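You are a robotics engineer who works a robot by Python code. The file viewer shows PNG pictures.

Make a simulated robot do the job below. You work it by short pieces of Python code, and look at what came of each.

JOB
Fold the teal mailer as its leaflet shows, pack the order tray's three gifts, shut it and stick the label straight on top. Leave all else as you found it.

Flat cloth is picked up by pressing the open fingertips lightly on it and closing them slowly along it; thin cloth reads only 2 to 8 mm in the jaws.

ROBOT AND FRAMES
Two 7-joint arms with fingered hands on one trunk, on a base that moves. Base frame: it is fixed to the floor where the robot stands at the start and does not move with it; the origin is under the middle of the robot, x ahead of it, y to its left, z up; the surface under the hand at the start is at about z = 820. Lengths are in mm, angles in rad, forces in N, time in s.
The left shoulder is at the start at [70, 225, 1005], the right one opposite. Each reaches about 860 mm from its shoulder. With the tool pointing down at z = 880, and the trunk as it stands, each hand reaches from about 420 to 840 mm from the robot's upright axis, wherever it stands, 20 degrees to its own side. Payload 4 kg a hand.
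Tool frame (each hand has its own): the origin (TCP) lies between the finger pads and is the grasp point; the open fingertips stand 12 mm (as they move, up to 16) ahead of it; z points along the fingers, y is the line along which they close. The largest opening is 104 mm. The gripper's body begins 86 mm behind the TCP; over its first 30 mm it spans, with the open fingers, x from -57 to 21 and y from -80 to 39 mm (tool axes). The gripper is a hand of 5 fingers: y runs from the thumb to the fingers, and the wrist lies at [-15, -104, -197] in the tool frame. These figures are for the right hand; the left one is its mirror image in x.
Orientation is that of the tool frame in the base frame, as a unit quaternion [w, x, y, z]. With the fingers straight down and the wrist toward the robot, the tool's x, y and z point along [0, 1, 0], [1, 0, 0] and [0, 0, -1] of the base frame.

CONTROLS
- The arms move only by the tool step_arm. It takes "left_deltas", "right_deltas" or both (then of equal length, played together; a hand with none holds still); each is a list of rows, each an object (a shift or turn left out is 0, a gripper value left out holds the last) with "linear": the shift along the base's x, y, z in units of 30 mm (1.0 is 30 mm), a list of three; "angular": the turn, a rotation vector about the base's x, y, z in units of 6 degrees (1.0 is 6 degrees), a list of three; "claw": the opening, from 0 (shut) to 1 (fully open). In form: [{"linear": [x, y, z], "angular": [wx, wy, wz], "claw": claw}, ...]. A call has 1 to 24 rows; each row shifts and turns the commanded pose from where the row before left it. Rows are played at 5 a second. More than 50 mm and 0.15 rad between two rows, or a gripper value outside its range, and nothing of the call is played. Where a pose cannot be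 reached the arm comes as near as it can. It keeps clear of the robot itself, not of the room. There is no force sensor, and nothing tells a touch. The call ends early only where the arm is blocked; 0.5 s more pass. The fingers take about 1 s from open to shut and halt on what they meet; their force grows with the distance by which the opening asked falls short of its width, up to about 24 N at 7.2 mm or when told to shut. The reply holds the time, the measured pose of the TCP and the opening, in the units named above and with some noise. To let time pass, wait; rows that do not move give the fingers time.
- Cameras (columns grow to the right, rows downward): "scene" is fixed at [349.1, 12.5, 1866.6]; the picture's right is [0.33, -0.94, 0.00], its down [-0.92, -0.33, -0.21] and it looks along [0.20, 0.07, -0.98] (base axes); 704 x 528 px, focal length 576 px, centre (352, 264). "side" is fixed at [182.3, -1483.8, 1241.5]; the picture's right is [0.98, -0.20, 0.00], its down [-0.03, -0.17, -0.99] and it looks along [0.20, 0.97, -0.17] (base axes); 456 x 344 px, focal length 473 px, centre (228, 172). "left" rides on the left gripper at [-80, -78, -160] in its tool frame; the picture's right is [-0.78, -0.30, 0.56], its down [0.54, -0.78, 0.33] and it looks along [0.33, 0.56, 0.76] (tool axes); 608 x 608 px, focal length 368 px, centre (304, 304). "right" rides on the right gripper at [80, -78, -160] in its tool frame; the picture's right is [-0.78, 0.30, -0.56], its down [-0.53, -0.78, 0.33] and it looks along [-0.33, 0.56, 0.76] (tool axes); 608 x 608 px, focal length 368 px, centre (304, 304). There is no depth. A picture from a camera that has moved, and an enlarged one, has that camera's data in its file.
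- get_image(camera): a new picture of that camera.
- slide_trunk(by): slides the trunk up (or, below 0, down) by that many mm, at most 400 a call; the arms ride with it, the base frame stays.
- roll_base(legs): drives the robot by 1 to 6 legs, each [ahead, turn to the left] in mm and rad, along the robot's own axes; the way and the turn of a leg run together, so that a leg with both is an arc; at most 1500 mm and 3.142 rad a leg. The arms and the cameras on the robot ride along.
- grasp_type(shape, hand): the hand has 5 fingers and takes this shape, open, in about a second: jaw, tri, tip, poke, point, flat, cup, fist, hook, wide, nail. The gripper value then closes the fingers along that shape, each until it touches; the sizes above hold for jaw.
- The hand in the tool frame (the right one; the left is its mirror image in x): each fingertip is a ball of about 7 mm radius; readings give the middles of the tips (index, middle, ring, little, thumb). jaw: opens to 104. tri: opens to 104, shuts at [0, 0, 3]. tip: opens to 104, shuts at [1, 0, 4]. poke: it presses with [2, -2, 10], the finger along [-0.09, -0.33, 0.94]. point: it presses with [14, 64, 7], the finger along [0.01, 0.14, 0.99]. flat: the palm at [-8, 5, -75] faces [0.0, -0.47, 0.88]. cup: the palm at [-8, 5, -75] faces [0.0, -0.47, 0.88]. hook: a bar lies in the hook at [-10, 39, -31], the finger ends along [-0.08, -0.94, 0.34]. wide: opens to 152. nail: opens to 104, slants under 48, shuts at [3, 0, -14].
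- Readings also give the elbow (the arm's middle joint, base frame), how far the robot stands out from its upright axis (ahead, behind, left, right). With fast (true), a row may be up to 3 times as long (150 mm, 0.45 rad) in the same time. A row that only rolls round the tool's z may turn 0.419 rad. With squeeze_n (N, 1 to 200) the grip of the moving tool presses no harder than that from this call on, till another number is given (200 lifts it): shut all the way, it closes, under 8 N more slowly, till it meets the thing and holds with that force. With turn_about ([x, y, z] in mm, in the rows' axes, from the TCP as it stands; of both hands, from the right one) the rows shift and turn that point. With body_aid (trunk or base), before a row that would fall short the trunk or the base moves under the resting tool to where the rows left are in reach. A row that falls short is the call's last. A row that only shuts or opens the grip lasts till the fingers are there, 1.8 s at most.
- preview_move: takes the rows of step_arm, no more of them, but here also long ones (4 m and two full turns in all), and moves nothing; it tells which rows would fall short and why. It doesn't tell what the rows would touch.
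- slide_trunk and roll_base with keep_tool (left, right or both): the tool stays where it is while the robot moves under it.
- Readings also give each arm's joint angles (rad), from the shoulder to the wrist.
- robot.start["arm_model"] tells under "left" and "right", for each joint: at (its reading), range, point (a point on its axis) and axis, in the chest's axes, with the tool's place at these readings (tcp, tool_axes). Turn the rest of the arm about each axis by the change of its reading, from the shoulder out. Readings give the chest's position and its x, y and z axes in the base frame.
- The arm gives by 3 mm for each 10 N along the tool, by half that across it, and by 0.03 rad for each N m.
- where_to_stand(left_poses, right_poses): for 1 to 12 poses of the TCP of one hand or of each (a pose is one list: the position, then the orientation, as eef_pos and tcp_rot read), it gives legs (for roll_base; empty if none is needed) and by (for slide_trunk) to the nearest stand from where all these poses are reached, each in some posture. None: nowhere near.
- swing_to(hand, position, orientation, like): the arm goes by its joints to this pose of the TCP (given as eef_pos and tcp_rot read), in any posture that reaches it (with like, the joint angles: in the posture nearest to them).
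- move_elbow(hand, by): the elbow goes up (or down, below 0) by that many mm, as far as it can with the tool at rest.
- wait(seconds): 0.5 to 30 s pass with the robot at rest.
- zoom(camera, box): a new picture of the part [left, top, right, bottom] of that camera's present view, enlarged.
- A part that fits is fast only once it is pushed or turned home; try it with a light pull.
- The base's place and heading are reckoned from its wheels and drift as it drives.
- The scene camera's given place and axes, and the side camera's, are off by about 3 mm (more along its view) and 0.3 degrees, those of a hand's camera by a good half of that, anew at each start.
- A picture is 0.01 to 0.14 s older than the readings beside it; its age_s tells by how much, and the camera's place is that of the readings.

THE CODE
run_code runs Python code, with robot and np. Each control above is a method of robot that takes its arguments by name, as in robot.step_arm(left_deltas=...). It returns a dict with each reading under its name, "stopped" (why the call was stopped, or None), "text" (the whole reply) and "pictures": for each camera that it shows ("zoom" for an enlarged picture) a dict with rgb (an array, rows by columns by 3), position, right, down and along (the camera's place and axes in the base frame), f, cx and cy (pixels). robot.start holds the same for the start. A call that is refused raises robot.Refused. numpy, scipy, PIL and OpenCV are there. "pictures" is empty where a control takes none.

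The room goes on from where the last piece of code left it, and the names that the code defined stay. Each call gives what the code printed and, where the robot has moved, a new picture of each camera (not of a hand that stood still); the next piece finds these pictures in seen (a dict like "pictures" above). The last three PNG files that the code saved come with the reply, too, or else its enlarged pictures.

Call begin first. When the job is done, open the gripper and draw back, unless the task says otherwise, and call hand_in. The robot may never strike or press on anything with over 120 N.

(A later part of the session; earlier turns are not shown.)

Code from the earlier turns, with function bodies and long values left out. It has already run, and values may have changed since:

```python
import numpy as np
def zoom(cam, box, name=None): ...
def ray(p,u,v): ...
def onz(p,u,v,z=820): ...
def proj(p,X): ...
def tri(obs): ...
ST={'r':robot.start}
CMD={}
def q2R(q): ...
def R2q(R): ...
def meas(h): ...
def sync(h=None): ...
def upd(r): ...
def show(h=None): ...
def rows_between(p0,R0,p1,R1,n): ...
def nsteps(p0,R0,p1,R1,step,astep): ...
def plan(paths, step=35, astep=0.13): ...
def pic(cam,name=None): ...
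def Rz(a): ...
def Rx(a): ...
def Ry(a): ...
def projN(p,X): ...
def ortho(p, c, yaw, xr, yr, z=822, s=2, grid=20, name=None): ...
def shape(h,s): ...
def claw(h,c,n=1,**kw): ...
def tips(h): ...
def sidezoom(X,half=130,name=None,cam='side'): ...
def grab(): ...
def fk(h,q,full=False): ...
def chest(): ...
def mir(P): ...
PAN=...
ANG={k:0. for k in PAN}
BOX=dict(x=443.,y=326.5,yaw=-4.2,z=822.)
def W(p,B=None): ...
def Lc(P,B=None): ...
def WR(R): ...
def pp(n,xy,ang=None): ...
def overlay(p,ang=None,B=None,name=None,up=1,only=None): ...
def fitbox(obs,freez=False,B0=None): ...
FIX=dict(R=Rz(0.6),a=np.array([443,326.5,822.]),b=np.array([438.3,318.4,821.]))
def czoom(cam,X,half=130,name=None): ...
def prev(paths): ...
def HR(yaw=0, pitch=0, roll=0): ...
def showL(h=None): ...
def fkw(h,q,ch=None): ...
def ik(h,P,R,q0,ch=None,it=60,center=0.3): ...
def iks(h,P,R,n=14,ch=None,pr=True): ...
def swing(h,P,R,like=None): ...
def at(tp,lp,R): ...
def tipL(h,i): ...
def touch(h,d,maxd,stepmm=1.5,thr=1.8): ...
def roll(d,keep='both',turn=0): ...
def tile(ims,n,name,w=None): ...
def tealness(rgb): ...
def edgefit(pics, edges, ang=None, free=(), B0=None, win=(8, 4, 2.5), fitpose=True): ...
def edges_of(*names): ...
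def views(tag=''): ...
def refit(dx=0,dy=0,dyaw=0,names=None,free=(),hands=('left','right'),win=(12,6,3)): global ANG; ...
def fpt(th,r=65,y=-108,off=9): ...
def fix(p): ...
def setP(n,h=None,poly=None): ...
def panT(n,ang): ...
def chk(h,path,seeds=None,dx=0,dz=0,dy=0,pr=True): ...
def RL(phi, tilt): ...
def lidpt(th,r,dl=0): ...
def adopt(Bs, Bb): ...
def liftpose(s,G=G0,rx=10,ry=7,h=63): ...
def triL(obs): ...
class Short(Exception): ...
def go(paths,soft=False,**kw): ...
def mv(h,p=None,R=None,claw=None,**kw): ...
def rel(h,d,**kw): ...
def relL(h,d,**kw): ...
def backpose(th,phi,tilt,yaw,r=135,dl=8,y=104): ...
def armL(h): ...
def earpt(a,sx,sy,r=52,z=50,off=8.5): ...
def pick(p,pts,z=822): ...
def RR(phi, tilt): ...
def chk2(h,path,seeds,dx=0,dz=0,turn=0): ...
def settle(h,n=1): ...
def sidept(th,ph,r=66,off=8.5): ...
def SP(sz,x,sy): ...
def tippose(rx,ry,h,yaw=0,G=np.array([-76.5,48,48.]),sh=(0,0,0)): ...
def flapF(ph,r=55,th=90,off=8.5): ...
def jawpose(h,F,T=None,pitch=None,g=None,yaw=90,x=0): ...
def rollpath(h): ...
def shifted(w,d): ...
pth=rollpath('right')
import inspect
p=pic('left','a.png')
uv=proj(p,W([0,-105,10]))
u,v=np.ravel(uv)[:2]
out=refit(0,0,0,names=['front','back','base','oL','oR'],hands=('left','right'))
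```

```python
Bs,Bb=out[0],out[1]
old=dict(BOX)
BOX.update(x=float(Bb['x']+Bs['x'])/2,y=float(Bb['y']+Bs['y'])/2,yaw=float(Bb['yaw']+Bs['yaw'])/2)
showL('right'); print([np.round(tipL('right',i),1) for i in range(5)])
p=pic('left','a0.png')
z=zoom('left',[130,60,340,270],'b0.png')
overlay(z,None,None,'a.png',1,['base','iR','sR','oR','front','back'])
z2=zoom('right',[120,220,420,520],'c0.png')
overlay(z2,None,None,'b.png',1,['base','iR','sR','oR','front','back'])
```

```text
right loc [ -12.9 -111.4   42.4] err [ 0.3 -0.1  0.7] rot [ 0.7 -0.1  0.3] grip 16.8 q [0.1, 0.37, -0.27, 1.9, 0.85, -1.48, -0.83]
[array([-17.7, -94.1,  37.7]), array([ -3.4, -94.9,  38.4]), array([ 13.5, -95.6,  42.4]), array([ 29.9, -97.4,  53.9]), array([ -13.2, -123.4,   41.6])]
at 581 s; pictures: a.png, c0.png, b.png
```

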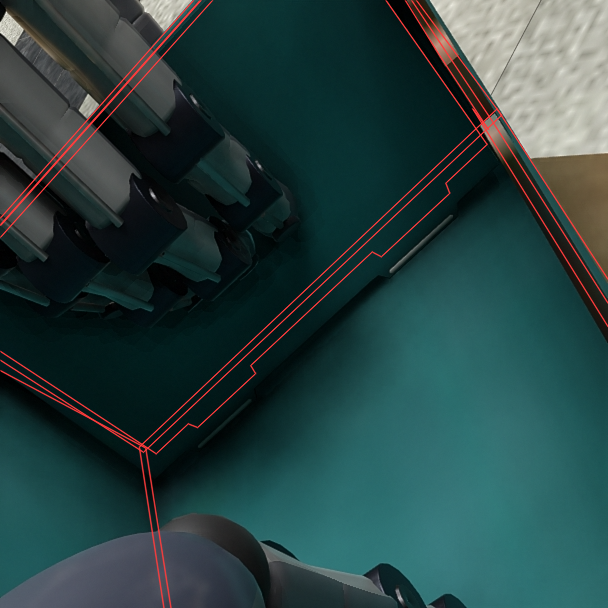

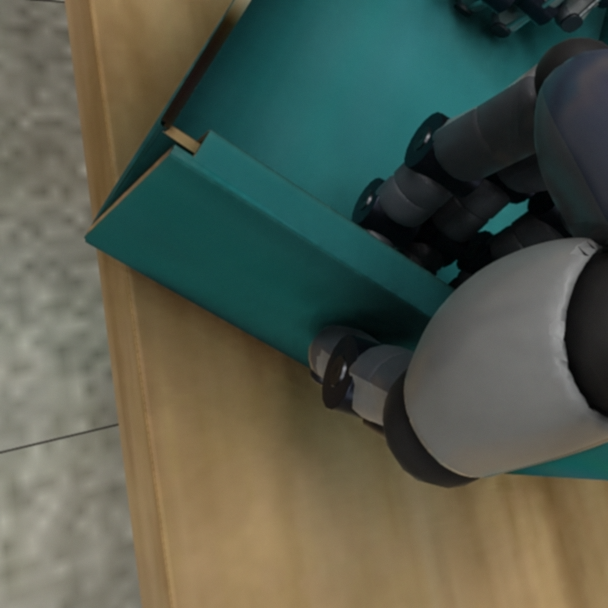

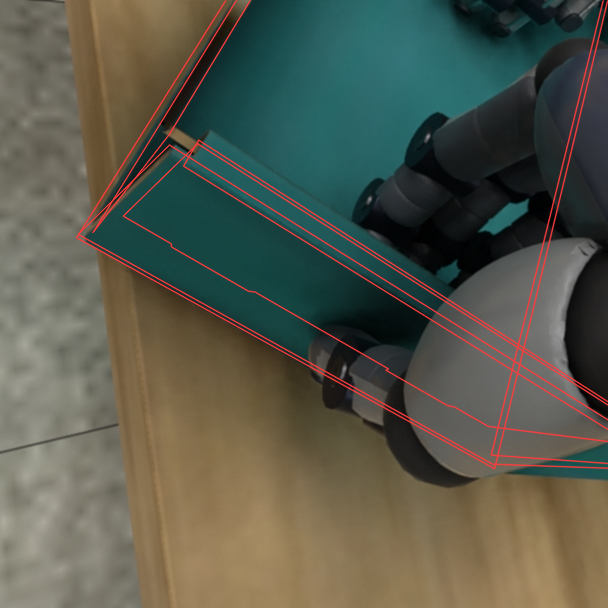

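```python
def rotL(h,Rl,about):
    p,R=CMD[h][0],CMD[h][1]
    Rb=Rz(BOX['yaw']); Rw=Rb@Rl@Rb.T; c=W(about)
    return (c+Rw@(p-c),Rw@R,CMD[h][2])
print(CMD['right'])
```

```text
(array([357.4, 149.8, 863.7]), array([[-0.9,  0.4, -0. ],
       [ 0.4,  0.9, -0.1],
       [ 0. , -0.1, -1. ]]))
at 581 s; pictures: none, as the robot has not moved
```

```python
def rotL(h,Rl,about,c=None,d=(0,0,0)):
    p,R=CMD[h][0],CMD[h][1]
    Rb=Rz(BOX['yaw']); Rw=Rb@Rl@Rb.T; cc=W(about)
    return (cc+Rw@(p-cc)+Rb@np.array(d,float),Rw@R,c)
for k in range(3):
    go({'right':[rotL('right',Rx(4),[-13,-118,41],0)]},step=4,astep=2)
    showL('right')
z=zoom('left',[130,60,340,270],'b0.png')
overlay(z,None,None,'a.png',1,['base','iR'])
czoom('side',W([0,-100,60]),200,'b.png')
```

```text
right loc [ -13.  -114.3   41. ] err [ 0.2 -3.  -1.2] rot [-0.2  0.3  0.5] grip 11.6 q [0.07, 0.38, -0.24, 1.9, 0.9, -1.44, -0.87]
right loc [ -13.3 -114.6   41.7] err [-0.1 -3.1 -1. ] rot [-0.2  0.   0.4] grip 11.0 q [0.04, 0.38, -0.2, 1.89, 0.97, -1.4, -0.92]
right loc [ -13.5 -113.9   42.3] err [-0.3 -2.3 -0.8] rot [0.1 0.4 0.4] grip 10.4 q [0.01, 0.38, -0.17, 1.87, 1.04, -1.36, -0.98]
at 584 s; pictures: scene, right, side, b0.png, a.png, b.png
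```

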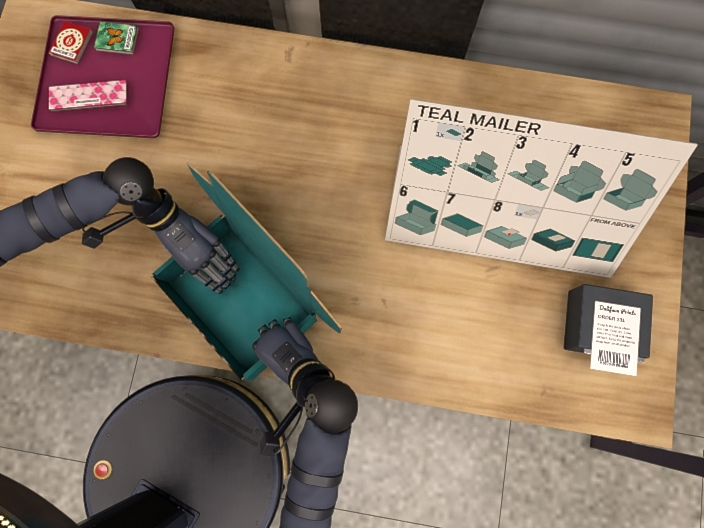

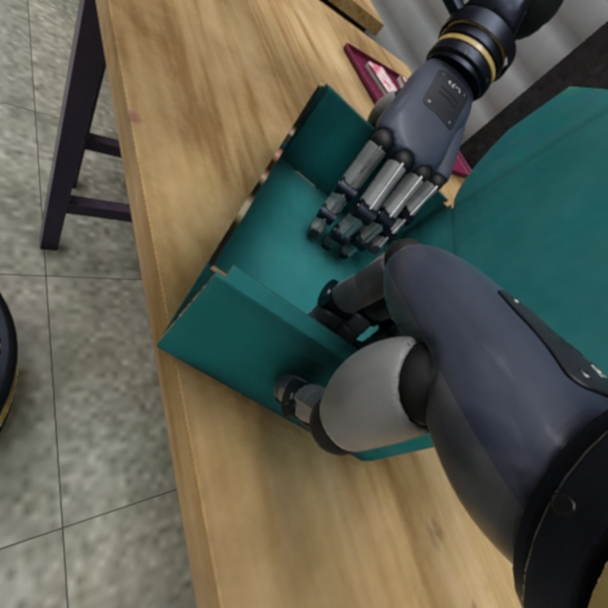

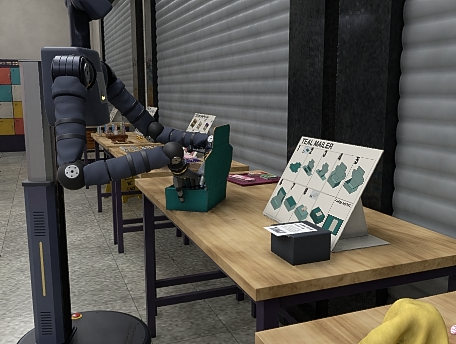

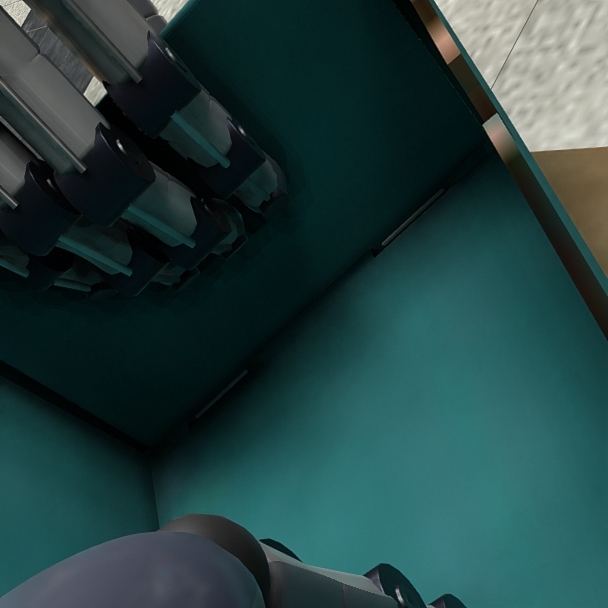

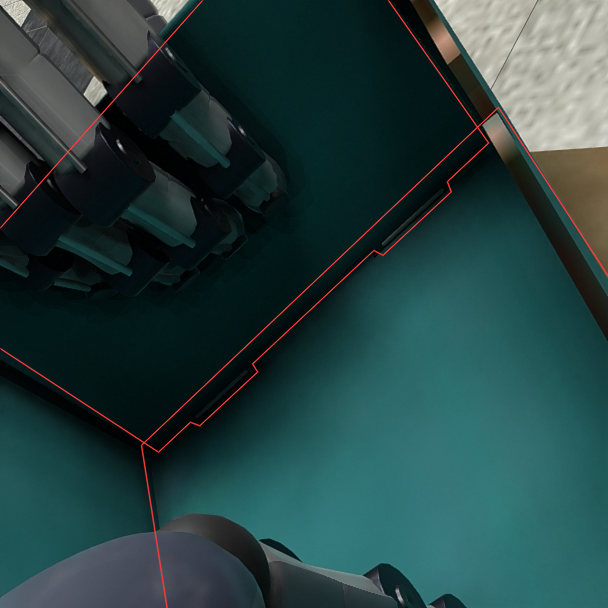

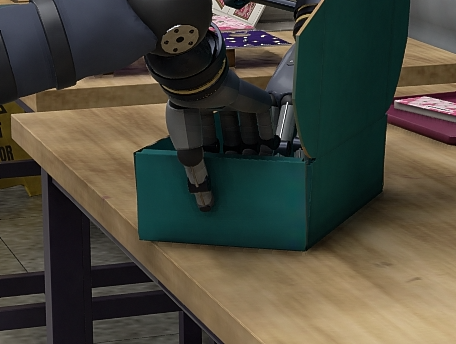

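```python
for k in range(3):
    go({'right':[rotL('right',Rx(-4),[-13,-118,41],0,d=(0,-1,0))]},step=4,astep=2)
    showL('right')
go({'right':[rotL('right',Rx(0),[-13,-118,41],0,d=(0,0,-4))]},step=3); showL('right')
go({'right':[rotL('right',Rx(0),[-13,-118,41],0,d=(0,0,4))]},step=3); showL('right')
z=zoom('left',[130,60,340,270],'b0.png')
overlay(z,None,None,'a.png',1,['base','iR'])
z=zoom('right',[230,60,440,270],'c0.png')
```

```text
right loc [ -13.2 -113.7   42.1] err [ 0.  -1.3 -0.6] rot [-0.2  0.4  0.5] grip 9.9 q [0.04, 0.39, -0.21, 1.89, 0.97, -1.4, -0.92]
right loc [ -13.5 -114.3   42.2] err [-0.3 -1.  -0.1] rot [0.2 0.1 0.2] grip 9.5 q [0.06, 0.39, -0.24, 1.9, 0.91, -1.43, -0.86]
right loc [ -13.2 -114.9   43.7] err [ 0.1 -0.7  1.7] rot [0.1 0.1 0.2] grip 9.4 q [0.1, 0.39, -0.28, 1.91, 0.85, -1.47, -0.81]
right loc [ -13.2 -114.9   41.5] err [ 0.  -0.6  3.5] rot [ 0.4 -0.2  0.3] grip 9.6 q [0.1, 0.39, -0.28, 1.9, 0.85, -1.47, -0.82]
right loc [ -13.3 -115.9   43. ] err [-0.1 -1.7  1. ] rot [0.2 0.  0.3] grip 6.7 q [0.09, 0.38, -0.27, 1.91, 0.85, -1.48, -0.82]
at 588 s; pictures: scene, right, side, b0.png, a.png, c0.png
```

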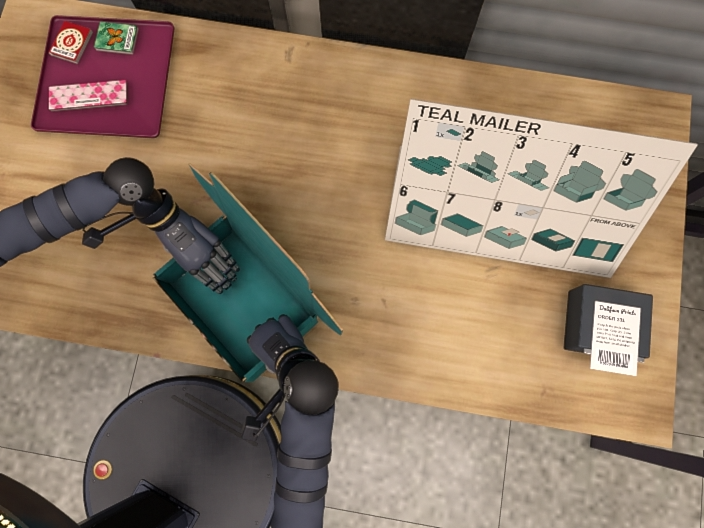

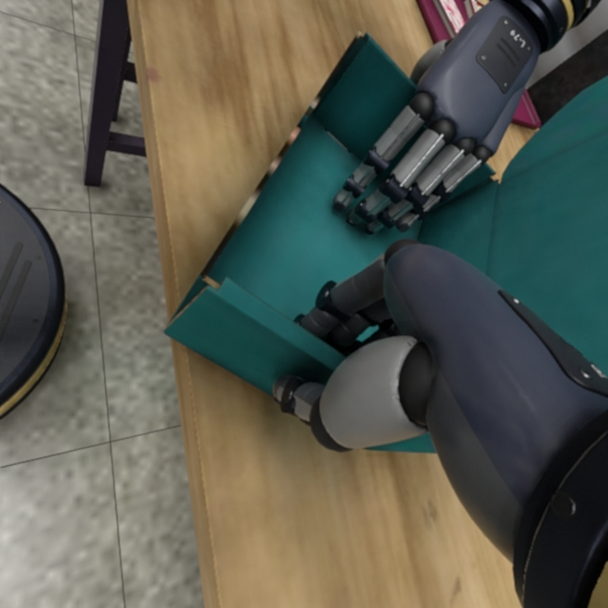

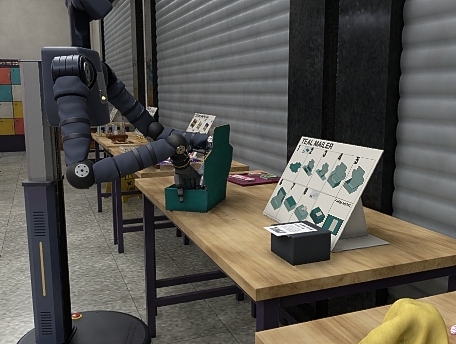

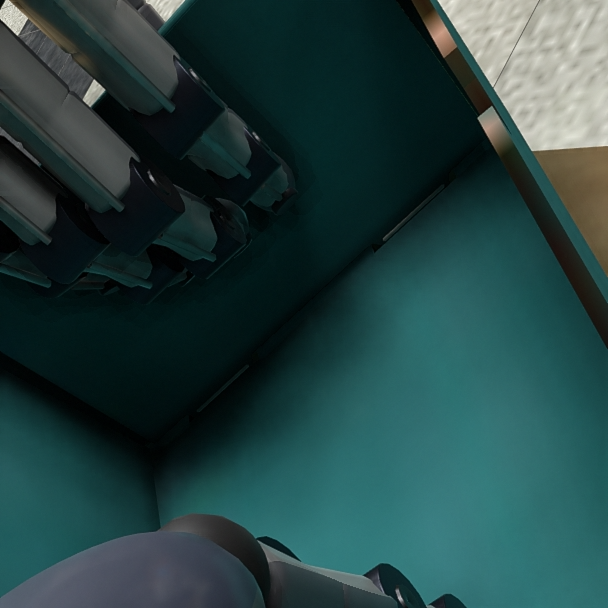

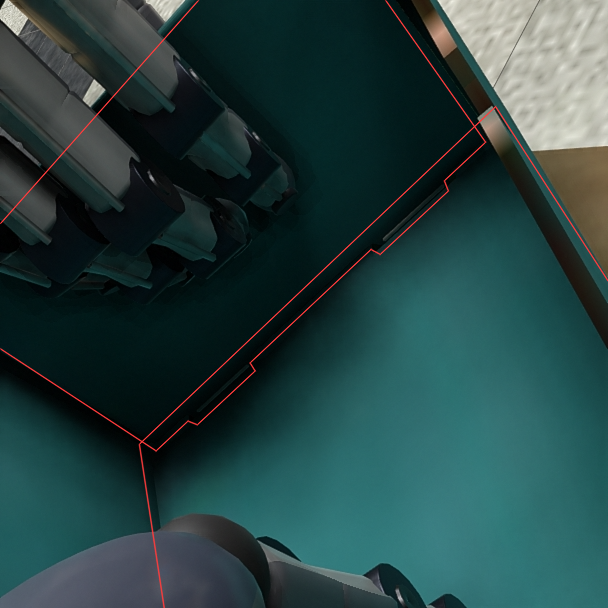

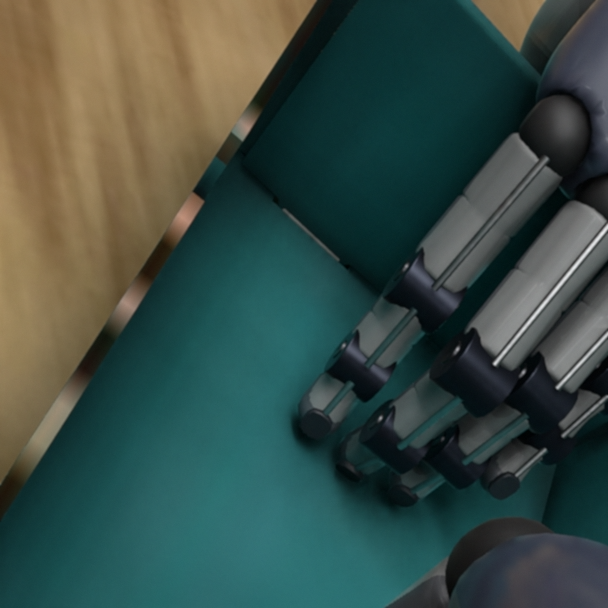

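```python
claw('right',0.35); showL('right')
z=zoom('left',[130,60,340,270],'a0.png')
go({'right':[rotL('right',Rx(0),[0,0,0],0.35,d=(0,0,90))]},step=15); showL('right')
robot.wait(seconds=1)
z=zoom('left',[130,60,340,270],'a.png')
czoom('scene',W([0,-40,40]),180,'b.png')
```

```text
right loc [ -12.9 -115.9   42.6] err [ 0.3 -1.7  0.6] rot [-0.1  0.1  0.1] grip 37.3 q [0.09, 0.38, -0.27, 1.91, 0.84, -1.48, -0.82]
right loc [ -13.2 -115.5  133.9] err [ 0.  -1.2  1.9] rot [ 0.  -0.1  0.1] grip 37.5 q [0.22, 0.39, -0.23, 2.08, 0.92, -1.71, -0.65]
at 592 s; pictures: scene, right, side, a0.png, a.png, b.png
```

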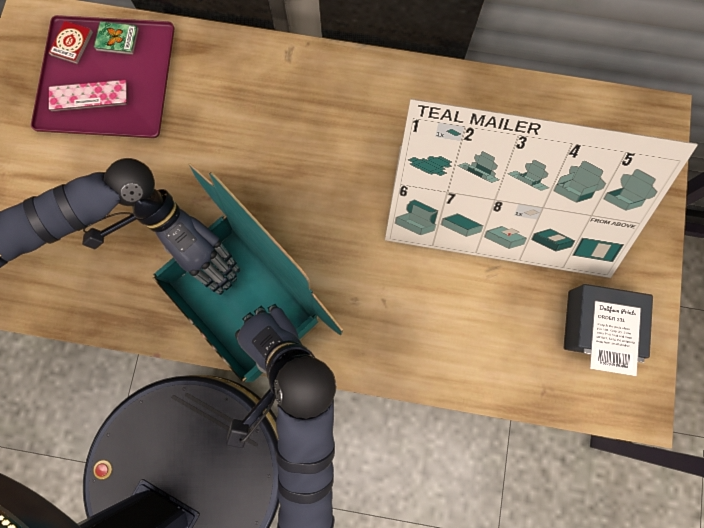

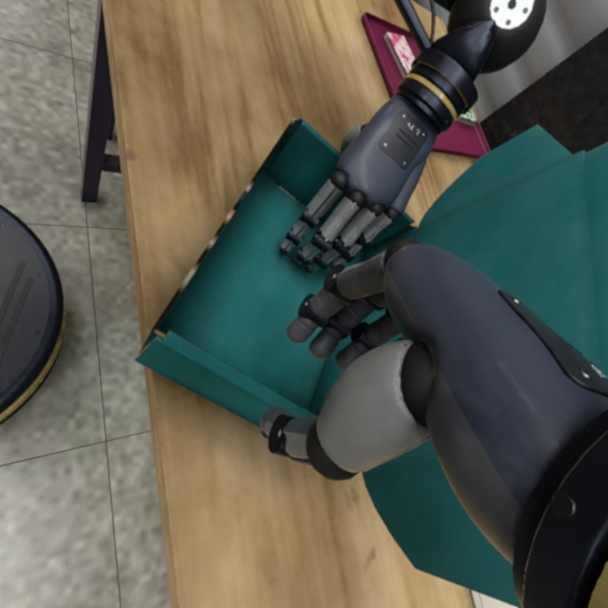

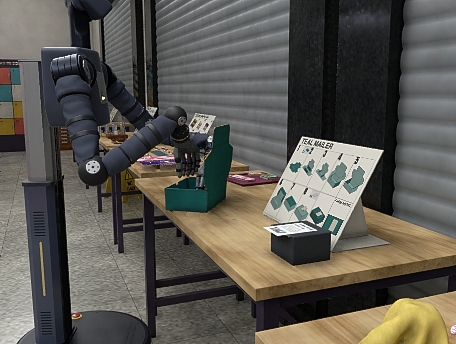

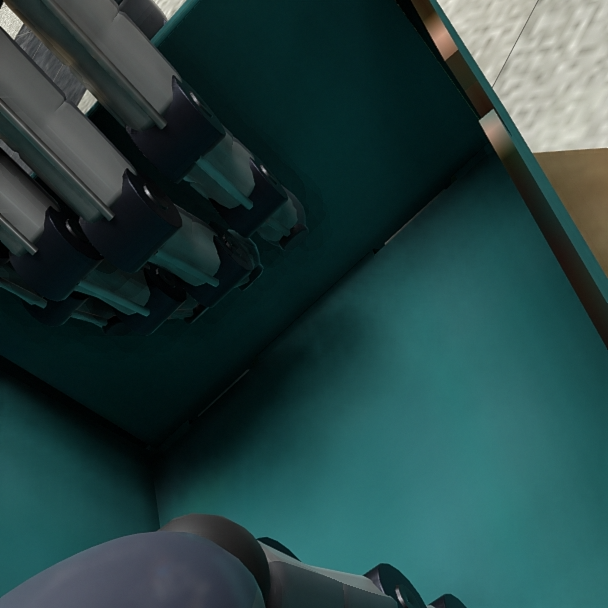

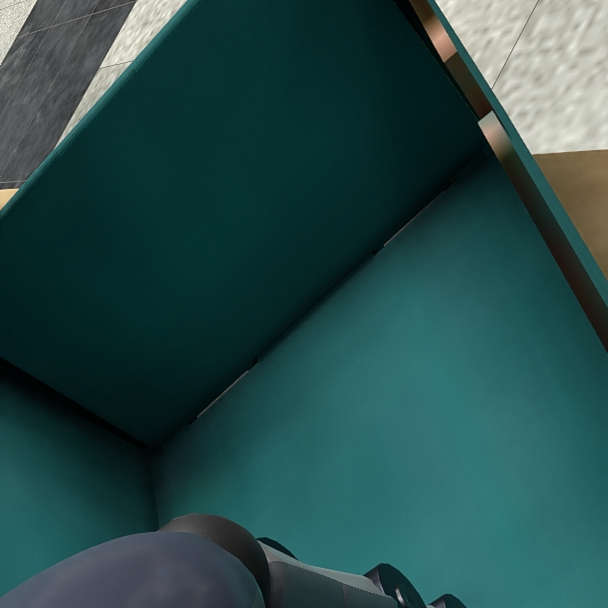

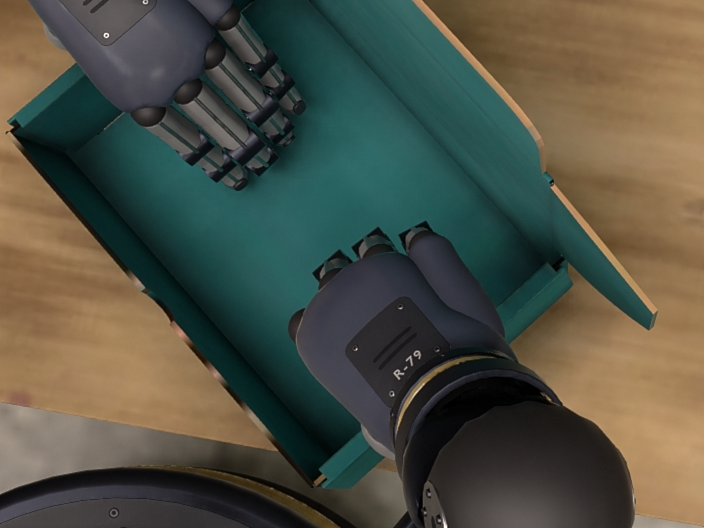

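```python
ANG.update(iR=90)
Rb=Rz(BOX['yaw'])
Rr=Rb.T@CMD['right'][1]; print(np.round(Rr,3))
print(np.round(Rb.T@HR(90),3)); print(np.round(Rb.T@CMD['left'][1],3))
go({'left':[rotL('left',Rx(0),[0,0,0],1.0,d=(0,0,20))]},step=8)
go({'left':[(W([-12,115,134]),HR(-90),0.5)]},step=15)
showL('left')
out=refit(0,0,0,names=['front','back','base','oL','oR'],hands=('left','right'))
for k in ('lid','tuck','wL','wR','front','back','iL'):
    print(k,PAN[k])
```

```text
[[-1.   0.  -0. ]
 [ 0.   1.  -0.1]
 [ 0.  -0.1 -1. ]]
[[-1.  0.  0.]
 [ 0.  1.  0.]
 [ 0.  0. -1.]]
[[ 1. -0.  0.]
 [-0. -1.  0.]
 [ 0.  0. -1.]]
left loc [-11.5 117.9 135.1] err [0.5 2.9 1.1] rot [ 0.2 -0.1  0. ] grip 51.4 q [0.77, 0.45, -0.8, 1.53, 1.42, -1.54, -1.12]
n 102 rms 0.99 {'x': 417.05, 'y': 244.07, 'yaw': -26.5, 'z': 822.0} {}
n 321 rms 0.92 {'x': 418.59, 'y': 242.87, 'yaw': -26.73, 'z': 822.0} {}
lid ('back', (154.5, 0), (0, -1, 0), [(154.5, -110.5), (154.5, 110.5), (303.5, 110.5), (303.5, -110.5)])
tuck ('lid', (303.5, 0), (0, -1, 0), [(303.5, -105), (303.5, 105), (357, 105), (369, 100), (374.5, 88), (374.5, -88), (369, -100), (357, -105)])
wL ('lid', (0, 110.5), (1, 0, 0), [(155, 110.5), (160, 128), (172, 144), (196, 163), (220, 178), (273, 178), (297, 110.5)])
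wR ('lid', (0, -110.5), (-1, 0, 0), [(155, -110.5), (160, -128), (172, -144), (196, -163), (220, -178), (273, -178), (297, -110.5)])
front ('base', (-76.5, 0), (0, 1, 0), [(-78, -118), (-78, 118), (-153.5, 118), (-153.5, 11), (-143, 0), (-153.5, -11), (-153.5, -118)])
back ('base', (76.5, 0), (0, -1, 0), [(78, -118), (78, 118), (154.5, 118), (154.5, -118)])
iL ('sL', (0, 205), (1, 0, 0), [(-73.5, 205), (73.5, 205), (70.5, 280), (55, 280), (54, 283), (27, 283), (26, 280), (-26, 280), (-27, 283), (-54, 283), (-55, 280), (-70.5, 280)])
at 595 s; pictures: scene, left, side, 624_zoom.png
```

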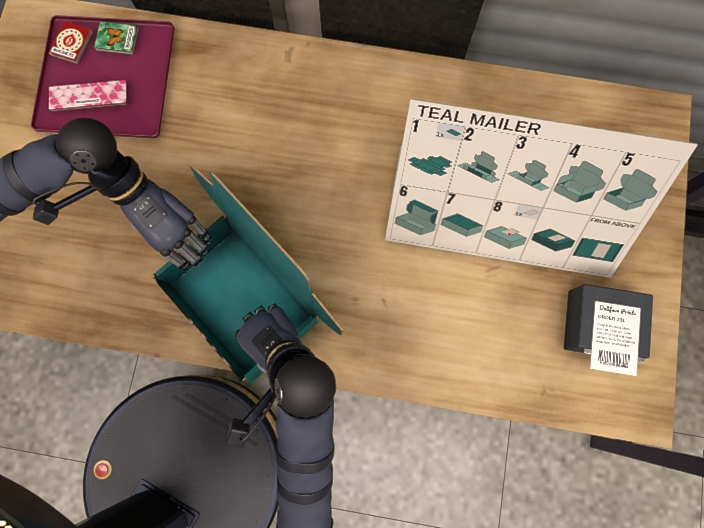

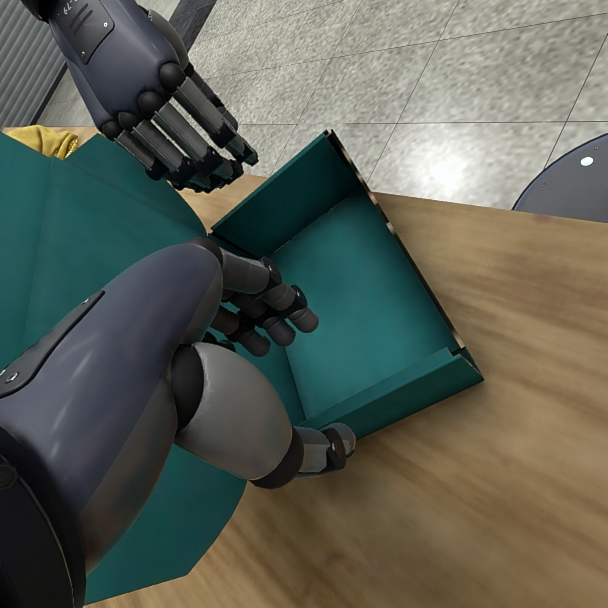

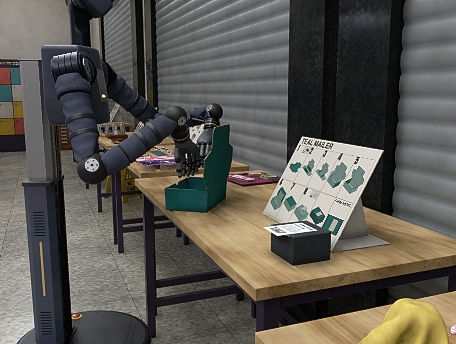

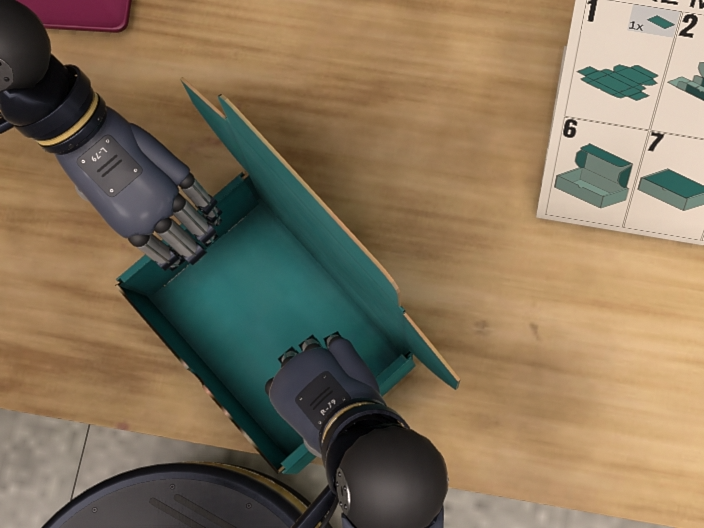

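```python
Bs,Bb=out[0],out[1]
BOX.update(x=float(Bb['x']+Bs['x'])/2,y=float(Bb['y']+Bs['y'])/2,yaw=float(Bb['yaw']+Bs['yaw'])/2)
print(BOX)
r=ST['r']; print([ (k,r[k]) for k in r if k not in ('pictures','text') and not k.startswith('left') and not k.startswith('right')])
RlL=Rb.T@HR(-90); RlR=Rb.T@HR(90)
Rb=Rz(BOX['yaw'])
RlL=Rx(-8)@np.array([[1,0,0],[0,-1,0],[0,0,-1.]]); RlR=Rx(8)@np.array([[-1,0,0],[0,1,0],[0,0,-1.]])
def carry(B,z,c):
    Rb=Rz(B['yaw']); o=np.array([B['x'],B['y'],B['z']])
    return {'left':(o+Rb@np.array([-8,117,z]),Rb@RlL,c),'right':(o+Rb@np.array([-8,-117,z]),Rb@RlR,c)}
TGT={'x':495.6,'y':293.5,'yaw':10.3,'z':822.0}
def lerpB(s): return {k:BOX[k]+(TGT[k]-BOX[k])*s for k in TGT}
seq=[carry(BOX,134,.4),carry(BOX,45,.4)]+[carry(lerpB(s),55,.4) for s in (0,.25,.5,.75,1)]+[carry(TGT,45,.4),carry(TGT,134,.4)]
paths={h:[w[h] for w in seq] for h in ('left','right')}
print(prev(paths))
```

```text
{'x': 417.818671779512, 'y': 243.46695109792213, 'yaw': -26.61176455872416, 'z': 822.0}
[('stopped', None), ('time_s', 595.0), ('trunk travel left (down, up)', [-801.0, 139.0]), ('robot x, y, heading', [-32.1, 351.0, -0.144]), ('stands out', [591.0, 270.0, 437.0, 415.0]), ('chest position', [-33.9, 348.2, 1306.2]), ('chest axes', [[0.9895, -0.1446, -0.0001], [0.1446, 0.9895, 0.0], [0.0001, 0.0, 1.0]])]
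every row is in reach
left fingertips at the last pose, as now bent (base frame): [[468.0, 374.0, 958.0], [485.0, 377.0, 958.0], [500.0, 380.0, 962.0], [516.0, 382.0, 975.0], [462.0, 441.0, 950.0]]
right fingertips at the last pose, as now bent (base frame): [[497.0, 201.0, 956.0], [514.0, 203.0, 956.0], [531.0, 206.0, 960.0], [545.0, 208.0, 972.0], [513.0, 151.0, 950.0]]
{'stopped': None, 'text': 'every row is in reach\nleft fingertips at the last pose, as now bent (base frame): [[468.0, 374.0, 958.0], [485.0, 377.0, 958.0], [500.0, 380.0, 962.0], [516.0, 382.0, 975.0], [462.0, 441.0, 950.0]]\nright fingertips at the last pose, as now bent (base frame): [[497.0, 201.0, 956.0], [514.0, 203.0, 956.0], [531.0, 206.0, 960.0], [545.0, 208.0, 972.0], [513.0, 151.0, 950.0]]', 'every row is in reach': '', 'left fingertips at the last pose, as now bent (base frame)': [[468.0, 374.0, 958.0], [485.0, 377.0, 958.0], [500.0, 380.0, 962.0], [516.0, 382.0, 975.0], [462.0, 441.0, 950.0]], 'right fingertips at the last pose, as now bent (base frame)': [[497.0, 201.0, 956.0], [514.0, 203.0, 956.0], [531.0, 206.0, 960.0], [545.0, 208.0, 972.0], [513.0, 151.0, 950.0]], 'pictures': {}}
at 595 s; pictures: scene, side
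```

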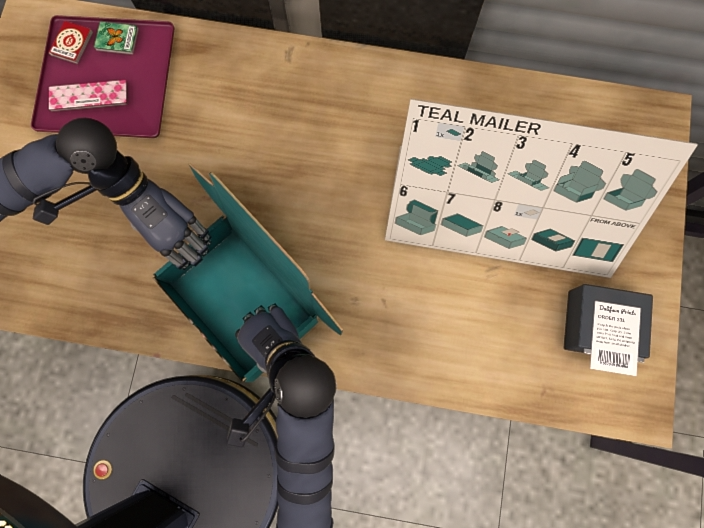

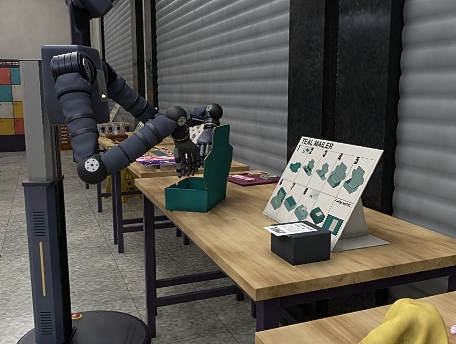

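```python
def both(w,**kw): return go({h:[w[h]] for h in w},**kw)
both(seq[0],step=12); both(seq[1],step=12)
showL('left'); showL('right')
r=robot.step_arm(left_deltas=[{'claw':0}],right_deltas=[{'claw':0}],squeeze_n=12); upd(r)
showL('left'); showL('right')
both(carry(BOX,55,0),step=5)
showL('left'); showL('right')
czoom('side',W([0,0,60]),220,'a.png')
```

```text
left loc [ -8.2 117.4  46.3] err [-0.2  0.4  1.3] rot [ 0.1  0.1 -0. ] grip 41.2 q [0.66, 0.39, -0.78, 1.26, 1.47, -1.42, -1.44]
right loc [  -8.8 -119.3   45.7] err [-0.8 -2.3  0.7] rot [0.1 0.2 0.4] grip 41.8 q [0.0, 0.36, -0.13, 1.86, 1.03, -1.38, -1.02]
left loc [ -8.2 117.6  46.7] err [-0.2  0.6  1.7] rot [ 0.2 -0.1 -0.3] grip 2.6 q [0.66, 0.39, -0.78, 1.26, 1.47, -1.43, -1.44]
right loc [  -6.4 -118.9   45. ] err [ 1.6 -1.9  0. ] rot [-0.2  0.1  0.8] grip 9.8 q [0.01, 0.36, -0.13, 1.86, 1.04, -1.38, -1.02]
left loc [ -7.  118.4  57.2] err [1.  1.4 2.2] rot [ 0.3  0.  -0.3] grip 2.3 q [0.67, 0.39, -0.77, 1.27, 1.48, -1.44, -1.42]
right loc [  -8.1 -117.3   55.9] err [-0.1 -0.3  0.9] rot [-0.2  0.1  0.7] grip 9.8 q [0.01, 0.36, -0.13, 1.88, 1.04, -1.4, -1.0]
at 603 s; pictures: scene, right, left, side, a.png
```

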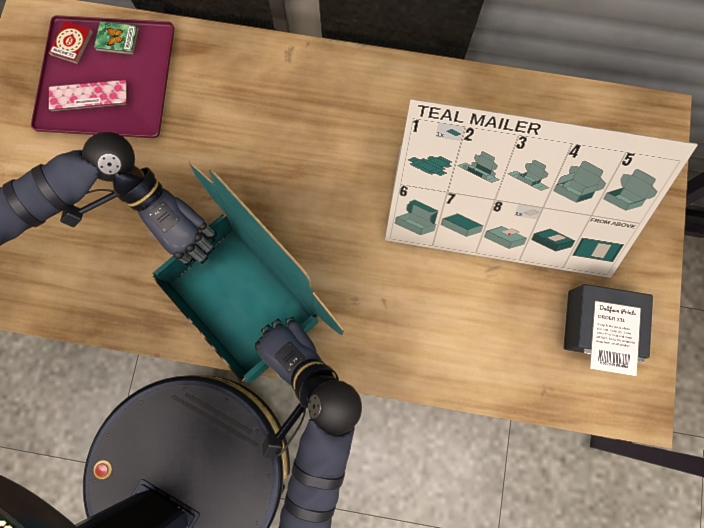

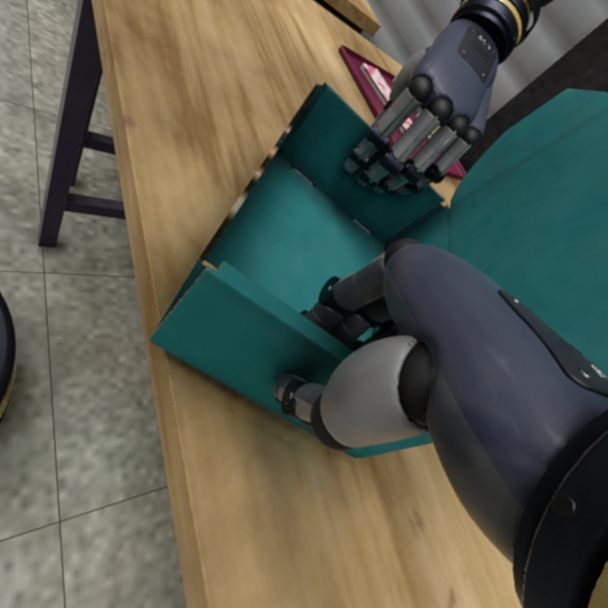

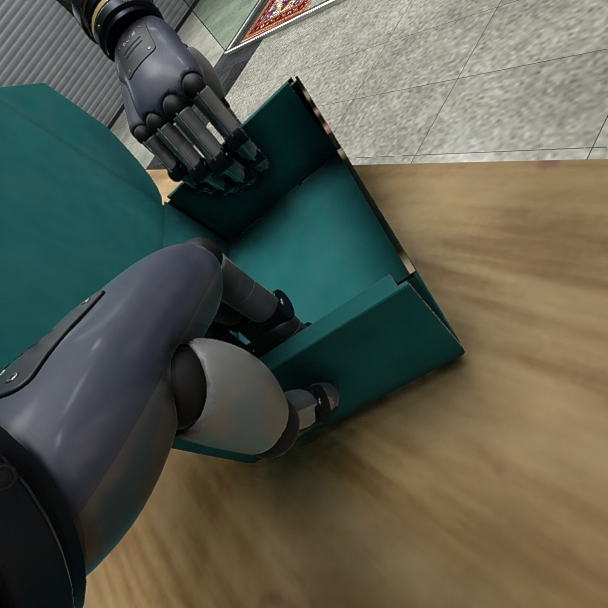

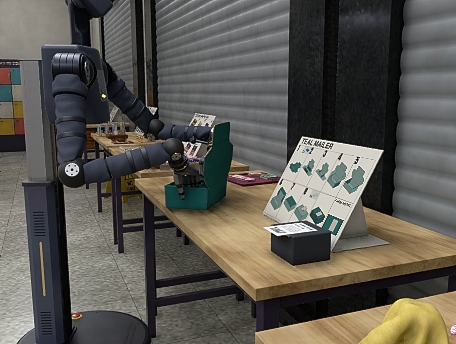

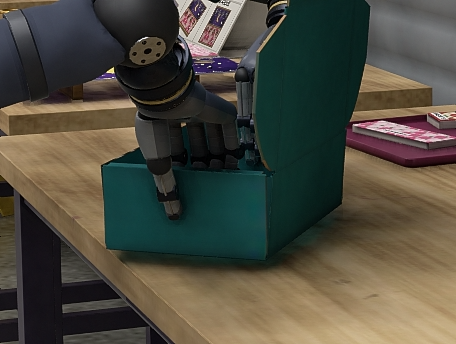

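```python
ss=np.linspace(0,1,17)[1:]
cs=[carry(lerpB(s),55,0) for s in ss]
go({h:[w[h] for w in cs] for h in ('left','right')},step=12,astep=3)
BOX.update(TGT)
both(carry(BOX,45,0),step=4)
showL('left'); showL('right')
r=robot.step_arm(left_deltas=[{'claw':0.4}],right_deltas=[{'claw':0.4}]); upd(r)
both(carry(BOX,134,.4),step=15)
showL('left'); showL('right')
out=refit(0,0,0,names=['front','back','base','oL','oR'],hands=('left','right'))
zoom('right',[130,0,430,300],'a.png')
zoom('left',[130,100,430,400],'b.png')
```

```text
left loc [ -5.9 117.3  47.4] err [2.1 0.3 2.4] rot [0.1 0.  0. ] grip 2.0 q [0.38, 0.62, -0.62, 1.64, 1.28, -1.03, -0.86]
right loc [  -8.6 -118.7   46.7] err [-0.6 -1.7  1.7] rot [-0.2  0.   0.3] grip 9.9 q [0.79, 0.16, -0.48, 0.8, 1.22, -1.6, -1.7]
left loc [ -7.1 118.1 135.3] err [0.9 1.1 1.3] rot [0.1 0.  0. ] grip 42.1 q [0.47, 0.68, -0.58, 1.82, 1.3, -1.17, -0.66]
right loc [  -7.9 -119.2  135.4] err [ 0.1 -2.2  1.4] rot [-0.1 -0.  -0.1] grip 40.6 q [0.83, 0.24, -0.51, 1.07, 1.33, -1.71, -1.46]
n 103 rms 1.27 {'x': 496.98, 'y': 294.48, 'yaw': 9.27, 'z': 822.0} {}
n 451 rms 1.14 {'x': 496.09, 'y': 295.17, 'yaw': 9.38, 'z': 822.0} {}
at 611 s; pictures: scene, right, left, side, a.png, b.png
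```

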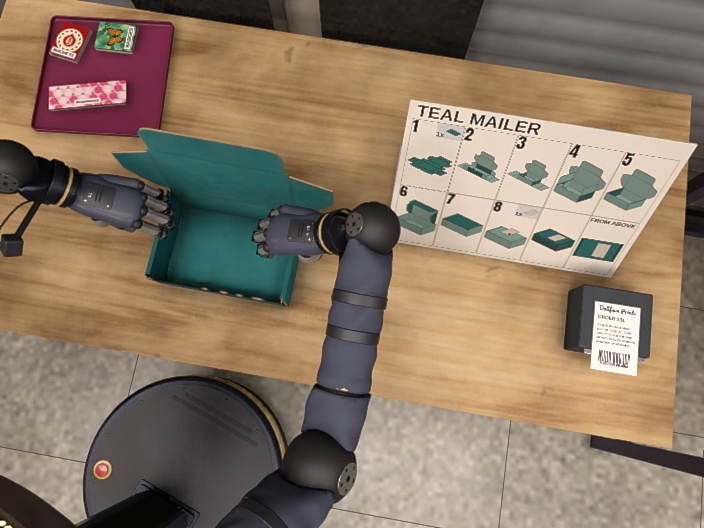

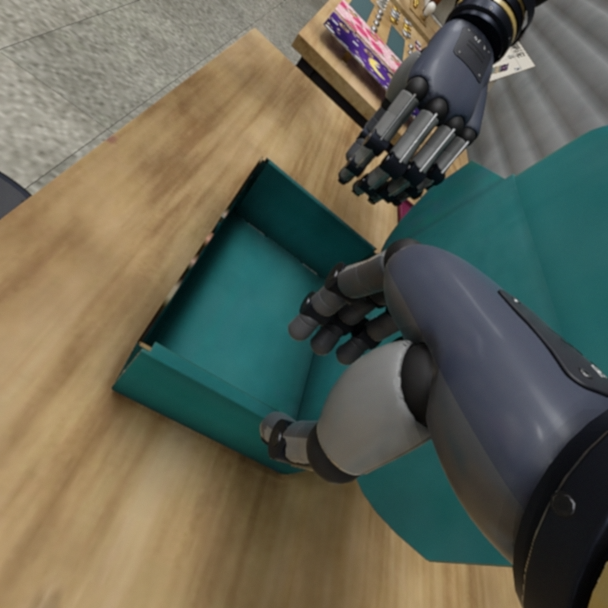

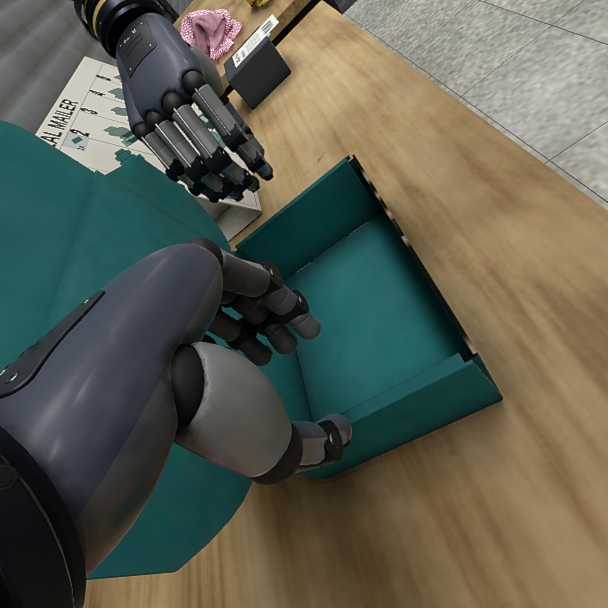

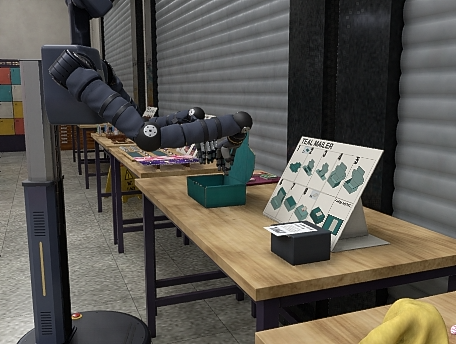

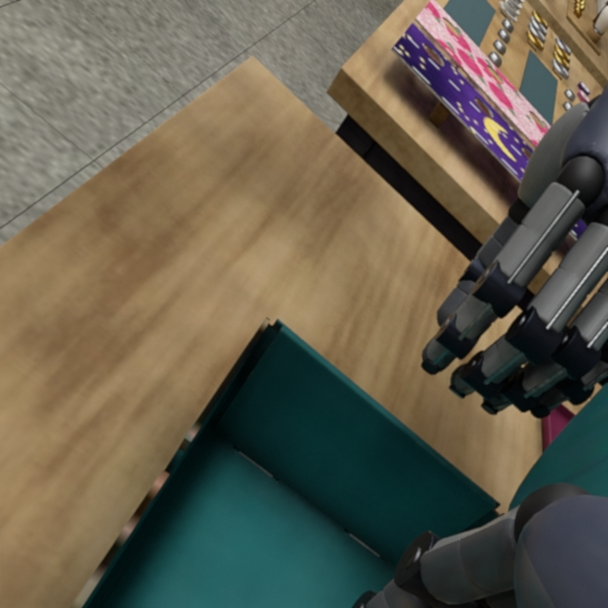

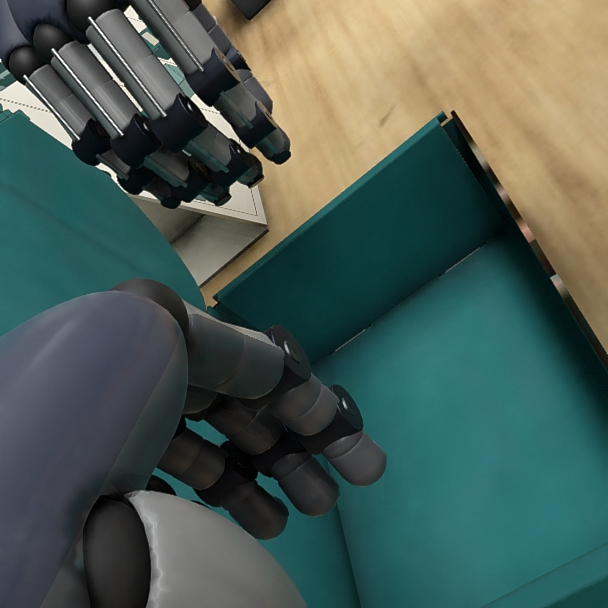

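```python
Bs,Bb=out[0],out[1]
BOX.update(x=float(Bb['x']+Bs['x'])/2,y=float(Bb['y']+Bs['y'])/2,yaw=float(Bb['yaw']+Bs['yaw'])/2)
go({'right':[(W([-60,-230,170]),HR(70),0.4),(W([-110,-260,170]),HR(45),0.4)]},step=25)
showL('right')
print(FIX)
T1=czoom('scene',np.array([770,620,835.]),190,'a.png')
T2=czoom('side',np.array([770,620,835.]),190,'b.png')
T3=czoom('scene',W([0,0,60]),200,'c.png')
```

```text
right loc [-110.7 -261.4  170.4] err [-0.7 -1.4  0.4] rot [0.1 0.3 0.3] grip 40.6 q [0.41, 0.66, -0.17, 1.76, 1.22, -1.54, -0.72]
{'R': array([[ 1., -0.,  0.],
       [ 0.,  1.,  0.],
       [ 0.,  0.,  1.]]), 'a': array([443. , 326.5, 822. ]), 'b': array([437.7, 319.2, 822. ])}
at 613 s; pictures: scene, right, side, a.png, b.png, c.png
```

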